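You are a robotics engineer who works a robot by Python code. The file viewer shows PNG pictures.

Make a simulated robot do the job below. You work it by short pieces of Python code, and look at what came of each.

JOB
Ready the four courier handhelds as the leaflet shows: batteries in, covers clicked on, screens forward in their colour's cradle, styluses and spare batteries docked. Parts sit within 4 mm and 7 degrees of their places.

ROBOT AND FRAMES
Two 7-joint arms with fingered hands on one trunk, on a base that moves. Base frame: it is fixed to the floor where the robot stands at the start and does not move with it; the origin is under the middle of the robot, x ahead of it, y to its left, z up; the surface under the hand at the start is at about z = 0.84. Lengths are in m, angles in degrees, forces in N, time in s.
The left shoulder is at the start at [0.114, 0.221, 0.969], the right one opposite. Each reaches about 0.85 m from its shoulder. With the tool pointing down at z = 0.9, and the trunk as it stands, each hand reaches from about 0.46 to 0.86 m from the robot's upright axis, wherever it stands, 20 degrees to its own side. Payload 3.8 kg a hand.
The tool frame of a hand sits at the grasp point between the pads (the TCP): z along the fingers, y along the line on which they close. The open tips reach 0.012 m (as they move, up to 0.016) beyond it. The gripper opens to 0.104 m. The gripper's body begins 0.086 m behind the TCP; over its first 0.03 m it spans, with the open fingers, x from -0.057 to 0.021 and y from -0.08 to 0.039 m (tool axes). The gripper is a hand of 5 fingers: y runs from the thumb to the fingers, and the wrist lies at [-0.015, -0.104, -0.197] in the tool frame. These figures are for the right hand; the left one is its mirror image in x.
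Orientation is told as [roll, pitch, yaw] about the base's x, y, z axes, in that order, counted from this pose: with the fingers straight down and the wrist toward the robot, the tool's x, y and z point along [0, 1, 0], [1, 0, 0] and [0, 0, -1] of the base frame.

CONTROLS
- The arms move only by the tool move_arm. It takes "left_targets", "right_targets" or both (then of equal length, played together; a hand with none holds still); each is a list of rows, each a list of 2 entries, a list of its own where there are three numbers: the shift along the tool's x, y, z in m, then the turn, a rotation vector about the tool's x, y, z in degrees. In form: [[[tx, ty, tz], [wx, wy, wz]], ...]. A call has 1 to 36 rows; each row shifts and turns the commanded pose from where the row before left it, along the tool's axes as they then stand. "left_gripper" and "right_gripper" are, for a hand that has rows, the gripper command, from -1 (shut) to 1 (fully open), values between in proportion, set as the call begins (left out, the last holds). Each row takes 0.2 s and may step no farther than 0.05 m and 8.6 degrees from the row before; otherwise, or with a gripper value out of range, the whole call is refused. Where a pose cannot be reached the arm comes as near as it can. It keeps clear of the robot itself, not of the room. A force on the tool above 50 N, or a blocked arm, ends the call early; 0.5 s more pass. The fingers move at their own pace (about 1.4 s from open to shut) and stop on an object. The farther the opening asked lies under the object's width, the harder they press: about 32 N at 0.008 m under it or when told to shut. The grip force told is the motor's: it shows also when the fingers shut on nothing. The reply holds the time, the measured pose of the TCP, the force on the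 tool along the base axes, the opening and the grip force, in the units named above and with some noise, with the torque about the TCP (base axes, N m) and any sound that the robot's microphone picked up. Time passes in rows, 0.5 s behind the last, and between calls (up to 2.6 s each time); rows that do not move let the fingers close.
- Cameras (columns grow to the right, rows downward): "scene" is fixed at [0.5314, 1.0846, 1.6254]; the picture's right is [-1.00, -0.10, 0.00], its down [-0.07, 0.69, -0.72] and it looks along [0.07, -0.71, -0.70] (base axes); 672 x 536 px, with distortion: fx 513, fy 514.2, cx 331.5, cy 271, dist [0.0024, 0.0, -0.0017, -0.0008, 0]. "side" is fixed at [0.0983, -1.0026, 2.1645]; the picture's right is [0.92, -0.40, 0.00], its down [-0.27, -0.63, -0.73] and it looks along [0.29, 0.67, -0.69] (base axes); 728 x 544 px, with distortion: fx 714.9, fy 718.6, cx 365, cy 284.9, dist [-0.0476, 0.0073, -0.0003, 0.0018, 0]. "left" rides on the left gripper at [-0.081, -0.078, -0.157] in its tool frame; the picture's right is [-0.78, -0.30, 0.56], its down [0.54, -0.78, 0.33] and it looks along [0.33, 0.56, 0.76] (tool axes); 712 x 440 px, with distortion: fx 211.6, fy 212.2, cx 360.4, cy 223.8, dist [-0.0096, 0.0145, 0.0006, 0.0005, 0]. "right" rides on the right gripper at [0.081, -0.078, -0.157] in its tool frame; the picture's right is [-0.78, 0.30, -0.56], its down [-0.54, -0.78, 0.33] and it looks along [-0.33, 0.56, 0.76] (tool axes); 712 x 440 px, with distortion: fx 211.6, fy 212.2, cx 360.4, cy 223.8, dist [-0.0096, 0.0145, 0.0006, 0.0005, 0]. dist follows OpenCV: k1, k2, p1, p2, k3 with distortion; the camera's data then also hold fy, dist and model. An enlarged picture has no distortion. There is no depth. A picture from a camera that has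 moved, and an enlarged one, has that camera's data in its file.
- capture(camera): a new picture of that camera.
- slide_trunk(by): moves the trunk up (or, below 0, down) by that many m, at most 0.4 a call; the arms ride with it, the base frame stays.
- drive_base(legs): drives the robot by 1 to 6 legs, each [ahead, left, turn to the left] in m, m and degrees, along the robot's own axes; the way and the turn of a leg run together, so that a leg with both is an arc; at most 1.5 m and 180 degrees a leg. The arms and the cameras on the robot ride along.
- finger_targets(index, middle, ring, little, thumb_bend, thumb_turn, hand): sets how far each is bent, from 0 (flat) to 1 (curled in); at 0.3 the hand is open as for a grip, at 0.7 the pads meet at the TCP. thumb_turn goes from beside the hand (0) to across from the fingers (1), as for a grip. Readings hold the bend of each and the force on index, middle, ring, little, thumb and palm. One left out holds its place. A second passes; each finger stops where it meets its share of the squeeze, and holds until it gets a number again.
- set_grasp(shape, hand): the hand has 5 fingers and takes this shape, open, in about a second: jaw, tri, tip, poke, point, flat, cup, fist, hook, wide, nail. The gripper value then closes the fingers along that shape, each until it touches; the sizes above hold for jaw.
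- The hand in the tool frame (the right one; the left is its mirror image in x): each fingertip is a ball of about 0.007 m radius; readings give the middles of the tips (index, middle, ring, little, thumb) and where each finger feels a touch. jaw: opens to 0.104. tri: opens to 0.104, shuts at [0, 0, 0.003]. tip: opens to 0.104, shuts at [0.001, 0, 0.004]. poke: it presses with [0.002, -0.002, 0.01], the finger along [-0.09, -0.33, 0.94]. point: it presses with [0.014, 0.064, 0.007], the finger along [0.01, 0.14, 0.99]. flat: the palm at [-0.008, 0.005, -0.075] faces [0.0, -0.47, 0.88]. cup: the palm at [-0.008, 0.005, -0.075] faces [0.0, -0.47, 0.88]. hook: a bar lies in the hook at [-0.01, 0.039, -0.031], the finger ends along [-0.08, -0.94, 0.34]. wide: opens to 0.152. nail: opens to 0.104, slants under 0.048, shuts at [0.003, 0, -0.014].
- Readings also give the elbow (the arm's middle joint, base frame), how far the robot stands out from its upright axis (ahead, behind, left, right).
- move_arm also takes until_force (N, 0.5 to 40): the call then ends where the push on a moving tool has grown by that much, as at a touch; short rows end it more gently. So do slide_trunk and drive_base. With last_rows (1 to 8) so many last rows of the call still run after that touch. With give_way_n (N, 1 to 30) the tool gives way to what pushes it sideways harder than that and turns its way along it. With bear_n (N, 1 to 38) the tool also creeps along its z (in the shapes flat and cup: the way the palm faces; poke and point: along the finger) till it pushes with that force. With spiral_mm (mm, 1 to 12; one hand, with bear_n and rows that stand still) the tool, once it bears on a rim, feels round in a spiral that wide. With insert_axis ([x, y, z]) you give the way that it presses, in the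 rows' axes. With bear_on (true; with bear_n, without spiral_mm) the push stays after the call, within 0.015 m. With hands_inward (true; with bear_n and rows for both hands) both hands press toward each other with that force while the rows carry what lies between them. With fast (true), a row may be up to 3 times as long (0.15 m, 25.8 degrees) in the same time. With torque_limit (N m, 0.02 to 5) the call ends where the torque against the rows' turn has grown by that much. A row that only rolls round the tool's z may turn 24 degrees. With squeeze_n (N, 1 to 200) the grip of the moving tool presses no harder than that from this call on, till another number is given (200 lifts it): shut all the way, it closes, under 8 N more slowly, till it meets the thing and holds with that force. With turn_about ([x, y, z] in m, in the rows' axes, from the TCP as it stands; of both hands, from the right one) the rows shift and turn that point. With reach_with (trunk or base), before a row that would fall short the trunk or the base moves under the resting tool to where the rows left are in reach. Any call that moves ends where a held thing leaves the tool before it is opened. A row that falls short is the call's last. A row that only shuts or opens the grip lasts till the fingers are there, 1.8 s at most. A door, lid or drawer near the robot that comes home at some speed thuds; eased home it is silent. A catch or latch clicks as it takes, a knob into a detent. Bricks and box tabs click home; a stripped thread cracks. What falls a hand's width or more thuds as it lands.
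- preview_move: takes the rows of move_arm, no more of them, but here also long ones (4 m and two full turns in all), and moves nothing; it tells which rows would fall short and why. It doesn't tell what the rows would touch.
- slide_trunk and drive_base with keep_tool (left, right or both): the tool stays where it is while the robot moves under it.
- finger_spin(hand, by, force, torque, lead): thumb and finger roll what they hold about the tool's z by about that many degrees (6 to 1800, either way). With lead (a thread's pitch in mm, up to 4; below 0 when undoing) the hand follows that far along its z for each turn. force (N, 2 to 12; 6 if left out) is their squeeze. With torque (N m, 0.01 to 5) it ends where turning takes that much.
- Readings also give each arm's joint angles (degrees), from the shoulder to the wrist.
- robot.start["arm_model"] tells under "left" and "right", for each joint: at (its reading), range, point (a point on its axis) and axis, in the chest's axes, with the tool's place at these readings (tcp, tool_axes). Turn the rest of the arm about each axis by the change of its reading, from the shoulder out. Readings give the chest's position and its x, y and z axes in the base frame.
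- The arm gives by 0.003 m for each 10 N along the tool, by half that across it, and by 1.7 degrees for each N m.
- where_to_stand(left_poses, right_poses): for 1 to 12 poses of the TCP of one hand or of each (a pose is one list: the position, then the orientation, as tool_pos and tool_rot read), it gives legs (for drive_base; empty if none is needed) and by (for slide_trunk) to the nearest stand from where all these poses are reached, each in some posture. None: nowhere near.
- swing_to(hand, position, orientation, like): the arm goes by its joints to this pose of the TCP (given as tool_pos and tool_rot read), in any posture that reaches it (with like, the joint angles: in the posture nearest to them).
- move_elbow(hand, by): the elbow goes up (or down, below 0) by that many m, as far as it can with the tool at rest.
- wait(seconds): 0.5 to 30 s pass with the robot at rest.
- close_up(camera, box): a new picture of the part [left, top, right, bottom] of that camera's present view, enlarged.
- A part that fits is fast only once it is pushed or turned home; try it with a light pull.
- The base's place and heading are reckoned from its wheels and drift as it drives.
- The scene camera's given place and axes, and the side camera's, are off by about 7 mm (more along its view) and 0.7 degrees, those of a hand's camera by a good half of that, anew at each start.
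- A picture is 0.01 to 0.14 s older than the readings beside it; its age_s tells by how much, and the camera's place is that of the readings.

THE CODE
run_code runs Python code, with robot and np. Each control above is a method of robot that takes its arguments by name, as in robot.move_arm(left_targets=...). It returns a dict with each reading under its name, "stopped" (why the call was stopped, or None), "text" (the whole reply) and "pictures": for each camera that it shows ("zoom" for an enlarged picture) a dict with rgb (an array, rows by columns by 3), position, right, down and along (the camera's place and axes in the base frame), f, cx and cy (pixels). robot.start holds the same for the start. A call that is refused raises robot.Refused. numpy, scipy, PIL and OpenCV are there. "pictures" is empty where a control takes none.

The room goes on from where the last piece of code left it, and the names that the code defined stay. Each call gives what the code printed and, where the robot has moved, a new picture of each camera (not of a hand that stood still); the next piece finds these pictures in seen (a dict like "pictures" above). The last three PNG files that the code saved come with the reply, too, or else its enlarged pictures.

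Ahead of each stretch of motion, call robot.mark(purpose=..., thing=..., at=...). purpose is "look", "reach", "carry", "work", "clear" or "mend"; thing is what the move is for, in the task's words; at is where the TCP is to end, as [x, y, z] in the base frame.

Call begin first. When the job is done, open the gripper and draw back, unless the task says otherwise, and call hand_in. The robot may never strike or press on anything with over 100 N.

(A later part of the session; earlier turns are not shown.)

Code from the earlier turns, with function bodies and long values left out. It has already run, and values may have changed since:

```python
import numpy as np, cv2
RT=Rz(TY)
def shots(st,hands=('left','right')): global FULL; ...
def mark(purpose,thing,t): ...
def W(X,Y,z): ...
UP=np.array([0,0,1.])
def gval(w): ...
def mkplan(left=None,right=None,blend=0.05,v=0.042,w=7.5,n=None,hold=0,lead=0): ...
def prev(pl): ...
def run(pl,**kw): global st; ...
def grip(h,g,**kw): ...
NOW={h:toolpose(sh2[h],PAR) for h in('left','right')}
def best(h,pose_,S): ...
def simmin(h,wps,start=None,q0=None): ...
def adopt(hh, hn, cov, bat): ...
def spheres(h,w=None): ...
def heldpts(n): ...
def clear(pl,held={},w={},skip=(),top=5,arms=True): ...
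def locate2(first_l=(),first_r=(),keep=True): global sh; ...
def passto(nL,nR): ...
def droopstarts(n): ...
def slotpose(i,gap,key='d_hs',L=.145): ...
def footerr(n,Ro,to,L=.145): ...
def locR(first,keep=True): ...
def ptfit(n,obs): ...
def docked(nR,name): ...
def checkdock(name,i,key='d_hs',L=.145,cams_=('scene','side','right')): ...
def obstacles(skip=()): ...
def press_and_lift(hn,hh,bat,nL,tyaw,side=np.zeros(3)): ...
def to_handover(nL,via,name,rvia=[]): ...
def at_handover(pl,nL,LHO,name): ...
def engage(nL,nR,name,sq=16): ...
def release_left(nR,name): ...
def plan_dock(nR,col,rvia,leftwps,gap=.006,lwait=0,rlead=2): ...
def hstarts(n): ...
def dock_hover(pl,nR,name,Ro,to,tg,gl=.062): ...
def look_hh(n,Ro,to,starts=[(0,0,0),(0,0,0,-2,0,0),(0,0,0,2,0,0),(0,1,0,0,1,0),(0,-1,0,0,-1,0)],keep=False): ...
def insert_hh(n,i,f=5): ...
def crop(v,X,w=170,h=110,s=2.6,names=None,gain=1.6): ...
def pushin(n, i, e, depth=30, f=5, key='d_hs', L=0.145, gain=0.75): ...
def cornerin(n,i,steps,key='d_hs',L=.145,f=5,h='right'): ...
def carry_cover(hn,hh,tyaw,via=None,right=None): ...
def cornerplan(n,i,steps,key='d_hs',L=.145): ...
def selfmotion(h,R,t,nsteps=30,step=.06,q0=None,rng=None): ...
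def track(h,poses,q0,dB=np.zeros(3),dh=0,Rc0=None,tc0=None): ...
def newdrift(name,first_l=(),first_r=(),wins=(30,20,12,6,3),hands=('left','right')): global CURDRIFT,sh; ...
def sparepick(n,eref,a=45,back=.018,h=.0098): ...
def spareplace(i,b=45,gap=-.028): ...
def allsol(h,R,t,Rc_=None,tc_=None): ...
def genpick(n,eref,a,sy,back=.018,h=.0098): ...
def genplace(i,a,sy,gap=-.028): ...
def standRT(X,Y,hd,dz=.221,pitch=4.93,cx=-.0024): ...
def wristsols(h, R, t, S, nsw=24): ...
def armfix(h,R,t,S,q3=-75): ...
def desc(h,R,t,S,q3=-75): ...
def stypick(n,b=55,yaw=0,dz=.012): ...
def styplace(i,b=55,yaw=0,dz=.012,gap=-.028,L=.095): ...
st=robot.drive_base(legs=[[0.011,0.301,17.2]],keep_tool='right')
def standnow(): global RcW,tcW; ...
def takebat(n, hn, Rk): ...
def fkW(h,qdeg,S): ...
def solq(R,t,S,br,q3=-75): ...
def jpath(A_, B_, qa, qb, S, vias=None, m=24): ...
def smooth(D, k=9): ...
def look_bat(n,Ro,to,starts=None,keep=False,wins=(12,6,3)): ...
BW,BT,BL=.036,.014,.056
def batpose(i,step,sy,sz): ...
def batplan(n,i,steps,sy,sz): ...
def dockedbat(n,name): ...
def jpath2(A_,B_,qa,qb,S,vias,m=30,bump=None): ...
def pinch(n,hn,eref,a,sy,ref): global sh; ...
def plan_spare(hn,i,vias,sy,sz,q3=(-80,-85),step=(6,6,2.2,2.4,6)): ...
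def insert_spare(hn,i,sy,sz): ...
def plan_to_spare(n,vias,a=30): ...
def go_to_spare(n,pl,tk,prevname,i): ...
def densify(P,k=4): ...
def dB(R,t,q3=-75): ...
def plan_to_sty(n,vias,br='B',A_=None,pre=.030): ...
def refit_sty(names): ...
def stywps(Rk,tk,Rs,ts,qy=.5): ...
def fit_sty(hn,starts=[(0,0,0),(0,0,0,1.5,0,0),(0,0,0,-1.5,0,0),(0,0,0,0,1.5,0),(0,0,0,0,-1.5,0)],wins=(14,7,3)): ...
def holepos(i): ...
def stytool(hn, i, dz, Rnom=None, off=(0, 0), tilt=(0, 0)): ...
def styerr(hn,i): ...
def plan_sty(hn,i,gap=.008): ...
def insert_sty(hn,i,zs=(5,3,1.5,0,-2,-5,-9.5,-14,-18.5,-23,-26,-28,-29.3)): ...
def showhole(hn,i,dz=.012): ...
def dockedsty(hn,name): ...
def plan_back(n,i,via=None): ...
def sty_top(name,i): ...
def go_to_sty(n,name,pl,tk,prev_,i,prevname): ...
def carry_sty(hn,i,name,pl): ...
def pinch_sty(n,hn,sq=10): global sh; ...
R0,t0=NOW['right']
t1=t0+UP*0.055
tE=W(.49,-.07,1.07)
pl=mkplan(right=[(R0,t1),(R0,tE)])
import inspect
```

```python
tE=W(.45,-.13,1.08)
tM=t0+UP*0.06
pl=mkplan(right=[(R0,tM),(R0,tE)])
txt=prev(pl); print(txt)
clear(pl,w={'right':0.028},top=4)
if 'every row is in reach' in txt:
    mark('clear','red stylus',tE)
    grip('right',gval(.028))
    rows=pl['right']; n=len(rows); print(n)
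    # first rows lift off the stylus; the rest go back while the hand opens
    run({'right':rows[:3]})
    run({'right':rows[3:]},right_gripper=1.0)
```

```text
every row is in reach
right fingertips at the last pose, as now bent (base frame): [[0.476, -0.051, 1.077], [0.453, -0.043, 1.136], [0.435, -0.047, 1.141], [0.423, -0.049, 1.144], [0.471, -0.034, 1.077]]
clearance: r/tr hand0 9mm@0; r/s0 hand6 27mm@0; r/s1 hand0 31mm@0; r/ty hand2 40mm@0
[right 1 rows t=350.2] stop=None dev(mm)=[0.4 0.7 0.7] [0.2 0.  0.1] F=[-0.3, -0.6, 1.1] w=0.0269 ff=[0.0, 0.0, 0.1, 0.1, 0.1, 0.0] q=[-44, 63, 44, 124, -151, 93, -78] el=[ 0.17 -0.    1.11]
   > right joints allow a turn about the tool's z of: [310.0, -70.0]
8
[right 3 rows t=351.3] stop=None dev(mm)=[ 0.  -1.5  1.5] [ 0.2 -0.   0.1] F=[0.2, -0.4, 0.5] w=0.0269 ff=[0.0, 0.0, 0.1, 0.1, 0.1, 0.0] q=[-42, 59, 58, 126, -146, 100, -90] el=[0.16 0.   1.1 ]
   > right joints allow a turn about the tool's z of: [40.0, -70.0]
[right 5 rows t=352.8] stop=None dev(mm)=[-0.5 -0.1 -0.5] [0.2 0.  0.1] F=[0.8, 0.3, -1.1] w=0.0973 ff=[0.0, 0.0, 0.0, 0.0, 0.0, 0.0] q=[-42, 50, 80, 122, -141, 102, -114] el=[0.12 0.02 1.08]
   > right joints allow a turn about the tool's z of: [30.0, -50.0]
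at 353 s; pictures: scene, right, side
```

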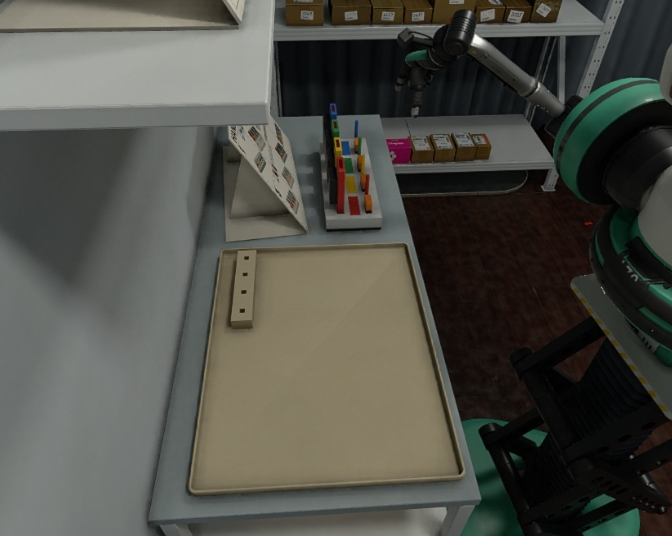

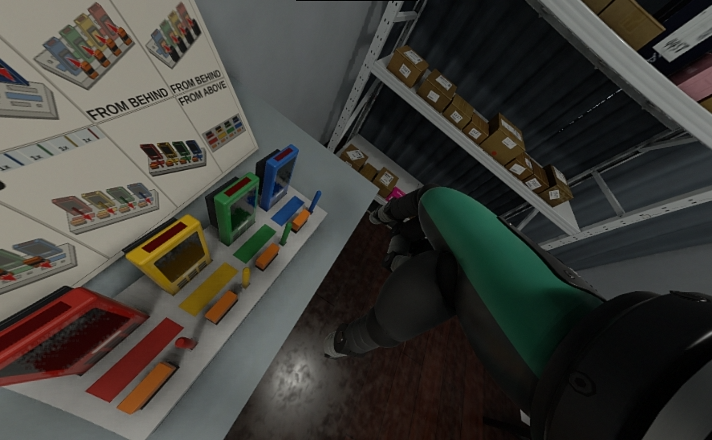

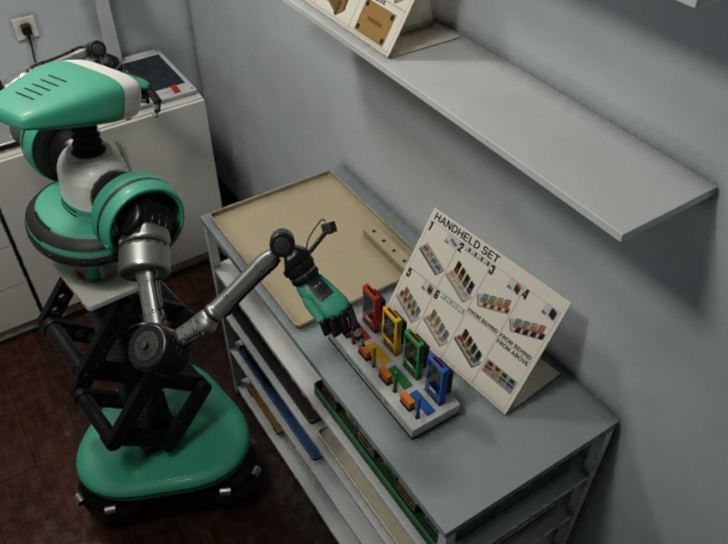

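```python
sh=shots(st)
for i,nm in enumerate(['Rd','Yd','Gd','Bd']):
    try: checkdock(nm,i,cams_=('scene','side'))
    except Exception as e: print(nm,'err',e)
for i in range(4):
    try: checkdock('s%d'%i,i,'d_bs',BL,cams_=('scene','side'))
    except Exception as e: print(i,'err',e)
for i,nm in enumerate(['tr','ty','tg','tb']):
    try: print(nm, sty_top(nm,i))
    except Exception as e: print(nm,'err',e)
from PIL import Image
a=robot.close_up(camera='side',box=[320,270,470,440])['pictures']['zoom']['rgb']; Image.fromarray(a).save('f1.png')
a=robot.close_up(camera='right',box=[0,120,360,440])['pictures']['zoom']['rgb']; Image.fromarray(a).save('f2.png')
a=robot.close_up(camera='scene',box=[290,95,410,235])['pictures']['zoom']['rgb']; Image.fromarray(a).save('f3.png')
```

```text
score 142.9 [601.12  98.33 924.99] [0.28 0.   0.42]
  score 142.7 [601.12  98.34 924.99] [0.28 0.01 0.42]
  score 141.8 [601.12  98.31 924.98] [ 0.27 -0.    0.41]
('scene', None) 100 med|r| 0.32 inl 0.96
('side', None) 79 med|r| 0.31 inl 0.84
  sd [0.09 0.25 0.17] [0.18 0.12 0.3 ]
Rd off its place (up,-Y,+X) mm [ 0.03  0.38 -0.01] deg [-0.58  0.08  0.14]
  score 114.0 [615.71  13.87 925.04] [ 0.53  0.22 -0.05]
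  score 113.7 [615.69  13.86 925.04] [ 0.54  0.21 -0.05]
  score 112.4 [615.71  13.83 925.04] [ 0.5   0.21 -0.09]
('scene', None) 69 med|r| 0.53 inl 0.93
('side', None) 84 med|r| 0.38 inl 0.89
  sd [0.13 0.27 0.19] [0.22 0.16 0.28]
Yd off its place (up,-Y,+X) mm [ 0.09 -0.02  0.49] deg [ 0.5   0.02 -0.09]
  score 114.3 [629.77 -71.75 925.21] [ 0.49  0.16 -0.05]
  score 114.1 [629.76 -71.75 925.21] [ 0.48  0.16 -0.05]
  score 112.8 [629.74 -71.72 925.22] [0.47 0.13 0.02]
('scene', None) 65 med|r| 0.45 inl 0.98
('side', None) 83 med|r| 0.44 inl 0.90
  sd [0.13 0.23 0.19] [0.24 0.16 0.27]
Gd off its place (up,-Y,+X) mm [0.26 0.64 0.28] deg [ 0.96  0.05 -0.08]
  score 113.5 [ 643.57 -156.65  925.26] [ 0.11 -0.15 -0.05]
  score 113.4 [ 643.59 -156.64  925.27] [ 0.1  -0.13 -0.03]
  score 113.2 [ 643.58 -156.65  925.26] [ 0.12 -0.15 -0.05]
('scene', None) 62 med|r| 0.49 inl 0.94
('side', None) 83 med|r| 0.41 inl 0.95
  sd [0.13 0.21 0.2 ] [0.24 0.16 0.25]
Bd off its place (up,-Y,+X) mm [ 0.3   0.55 -0.06] deg [-0.01 -0.08 -0.12]
  score 27.4 [534.32 100.63 880.21] [ 0.34 -0.1   0.15]
  score 27.3 [534.43 100.76 880.24] [0.31 0.4  0.28]
  score 27.2 [534.36 100.67 880.22] [0.33 0.09 0.21]
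('scene', None) 33 med|r| 0.32 inl 0.94
('side', None) 4 med|r| 0.66 inl 0.50
  sd [0.25 1.1  0.93] [0.63 0.87 1.38]
s0 off its place (up,-Y,+X) mm [-0.25  0.15  0.56] deg [ 0.2  -0.34 -0.35]
  score 36.3 [548.43  15.92 880.39] [-0.68 -0.48 -0.04]
  score 35.4 [548.49  15.98 880.43] [-0.7  -0.25  0.1 ]
  score 35.0 [548.61  15.96 880.44] [-0.7   0.16  0.04]
('scene', None) 21 med|r| 0.53 inl 1.00
('side', None) 29 med|r| 0.22 inl 0.90
  sd [0.3  0.54 0.31] [0.69 1.01 1.25]
s1 off its place (up,-Y,+X) mm [-0.07 -0.09  0.55] deg [-0.94 -0.22 -0.54]
  score 42.7 [562.8  -69.01 880.48] [-0.16  0.25 -0.1 ]
  score 42.4 [562.7  -69.02 880.45] [-0.14 -0.13 -0.12]
  score 42.4 [562.67 -69.02 880.44] [-0.16 -0.2  -0.14]
('scene', None) 18 med|r| 0.37 inl 0.94
('side', None) 35 med|r| 0.13 inl 0.97
  sd [0.28 0.45 0.3 ] [0.65 0.92 1.16]
s2 off its place (up,-Y,+X) mm [ 0.03 -0.06  0.75] deg [-0.39  0.45 -0.75]
  score 42.8 [ 576.56 -154.47  880.41] [ 0.1  -0.78  0.06]
  score 42.6 [ 576.71 -154.42  880.41] [ 0.07 -0.29  0.09]
  score 42.3 [ 576.62 -154.44  880.39] [ 0.07 -0.62  0.07]
('scene', None) 18 med|r| 0.32 inl 0.89
('side', None) 37 med|r| 0.30 inl 0.95
  sd [0.28 0.42 0.29] [0.7  0.91 1.11]
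s3 off its place (up,-Y,+X) mm [-0.04  0.38  0.28] deg [-0.33 -0.16 -0.44]
('scene', None) 18 med|r| 0.13 inl 1.00
('side', None) 7 med|r| 0.42 inl 0.86
tr top - hole axis (X,Y) mm [-0.14  0.35] lean deg [-0.08  0.07]
tr [<View object at 0x7f6d421907d0>, <View object at 0x7f6d42190b90>]
('scene', None) 18 med|r| 0.13 inl 0.94
('side', None) 16 med|r| 0.38 inl 1.00
ty top - hole axis (X,Y) mm [ 0.62 -0.39] lean deg [-0.18 -0.84]
ty [<View object at 0x7f6d421907d0>, <View object at 0x7f6d42190b90>]
('scene', None) 17 med|r| 0.09 inl 1.00
('side', None) 18 med|r| 0.37 inl 0.94
tg top - hole axis (X,Y) mm [ 0.29 -0.21] lean deg [-0.04  0.01]
tg [<View object at 0x7f6d421907d0>, <View object at 0x7f6d42190b90>]
('scene', None) 17 med|r| 0.07 inl 0.94
('side', None) 16 med|r| 0.44 inl 0.88
tb top - hole axis (X,Y) mm [0.51 0.56] lean deg [-0.21  0.01]
tb [<View object at 0x7f6d421907d0>, <View object at 0x7f6d42190b90>]
at 365 s; pictures: f1.png, f2.png, f3.png
```

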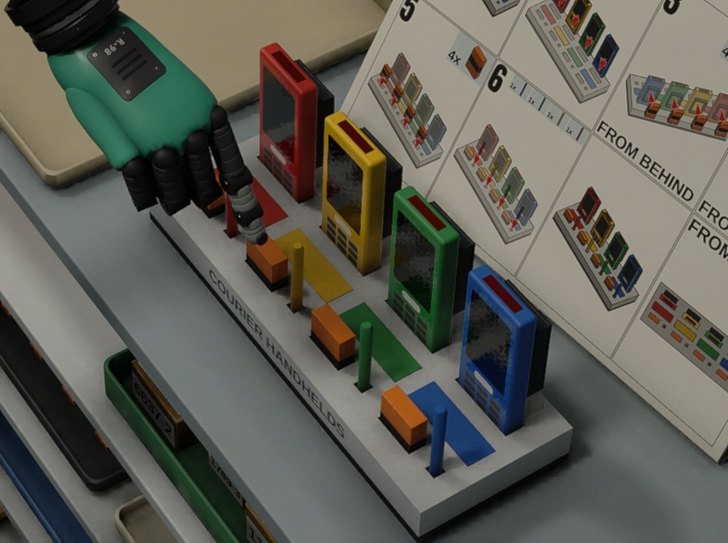

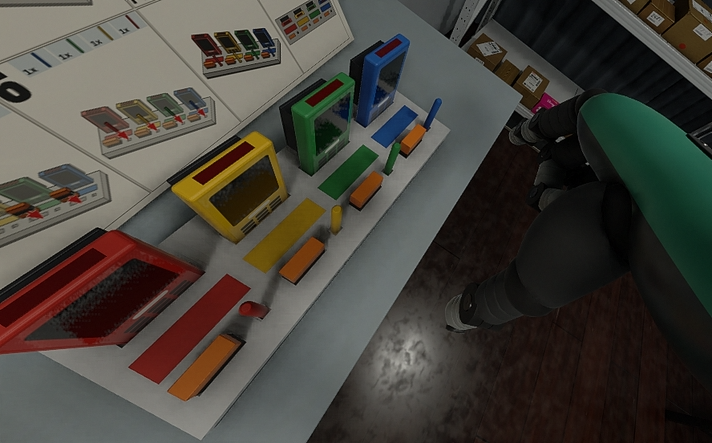

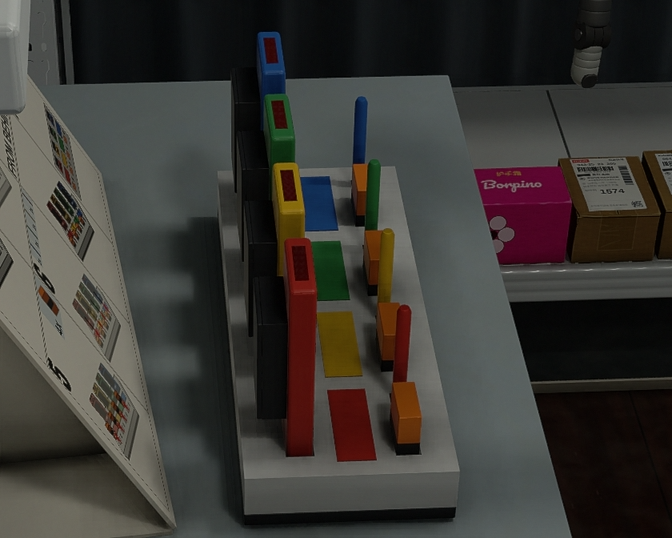

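```python
a=robot.close_up(camera='side',box=[385,200,580,420])['pictures']['zoom']['rgb']; Image.fromarray(a).save('f1.png')
a=robot.close_up(camera='right',box=[120,95,260,185])['pictures']['zoom']['rgb']; Image.fromarray(a).save('f2.png')
a=robot.close_up(camera='side',box=[445,310,545,395])['pictures']['zoom']['rgb']; Image.fromarray(a).save('f3.png')
```

```text
at 368 s; pictures: f1.png, f2.png, f3.png
```

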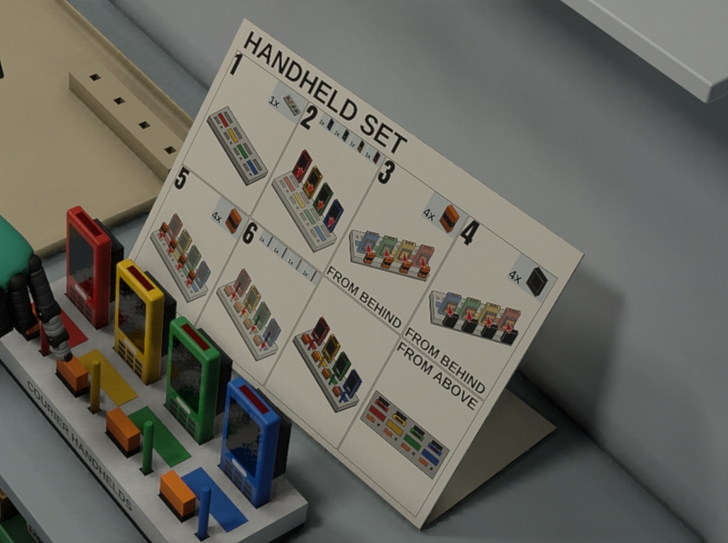

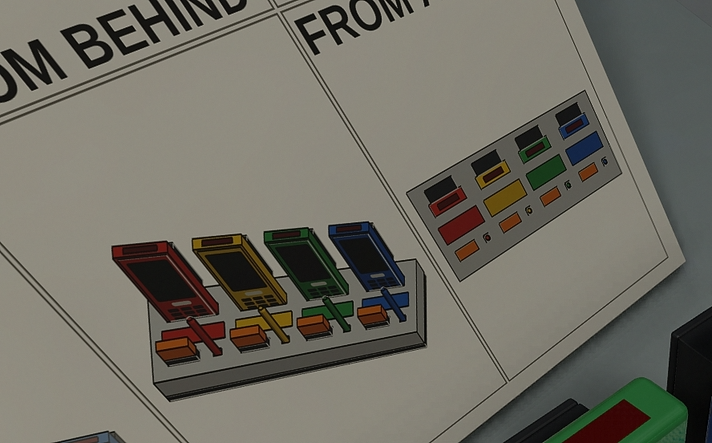

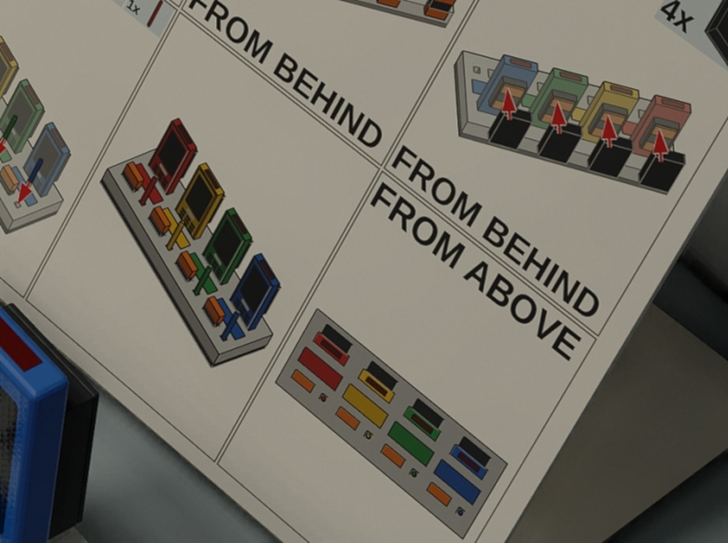

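Request:
hand_in()

```text
Handed in.
```

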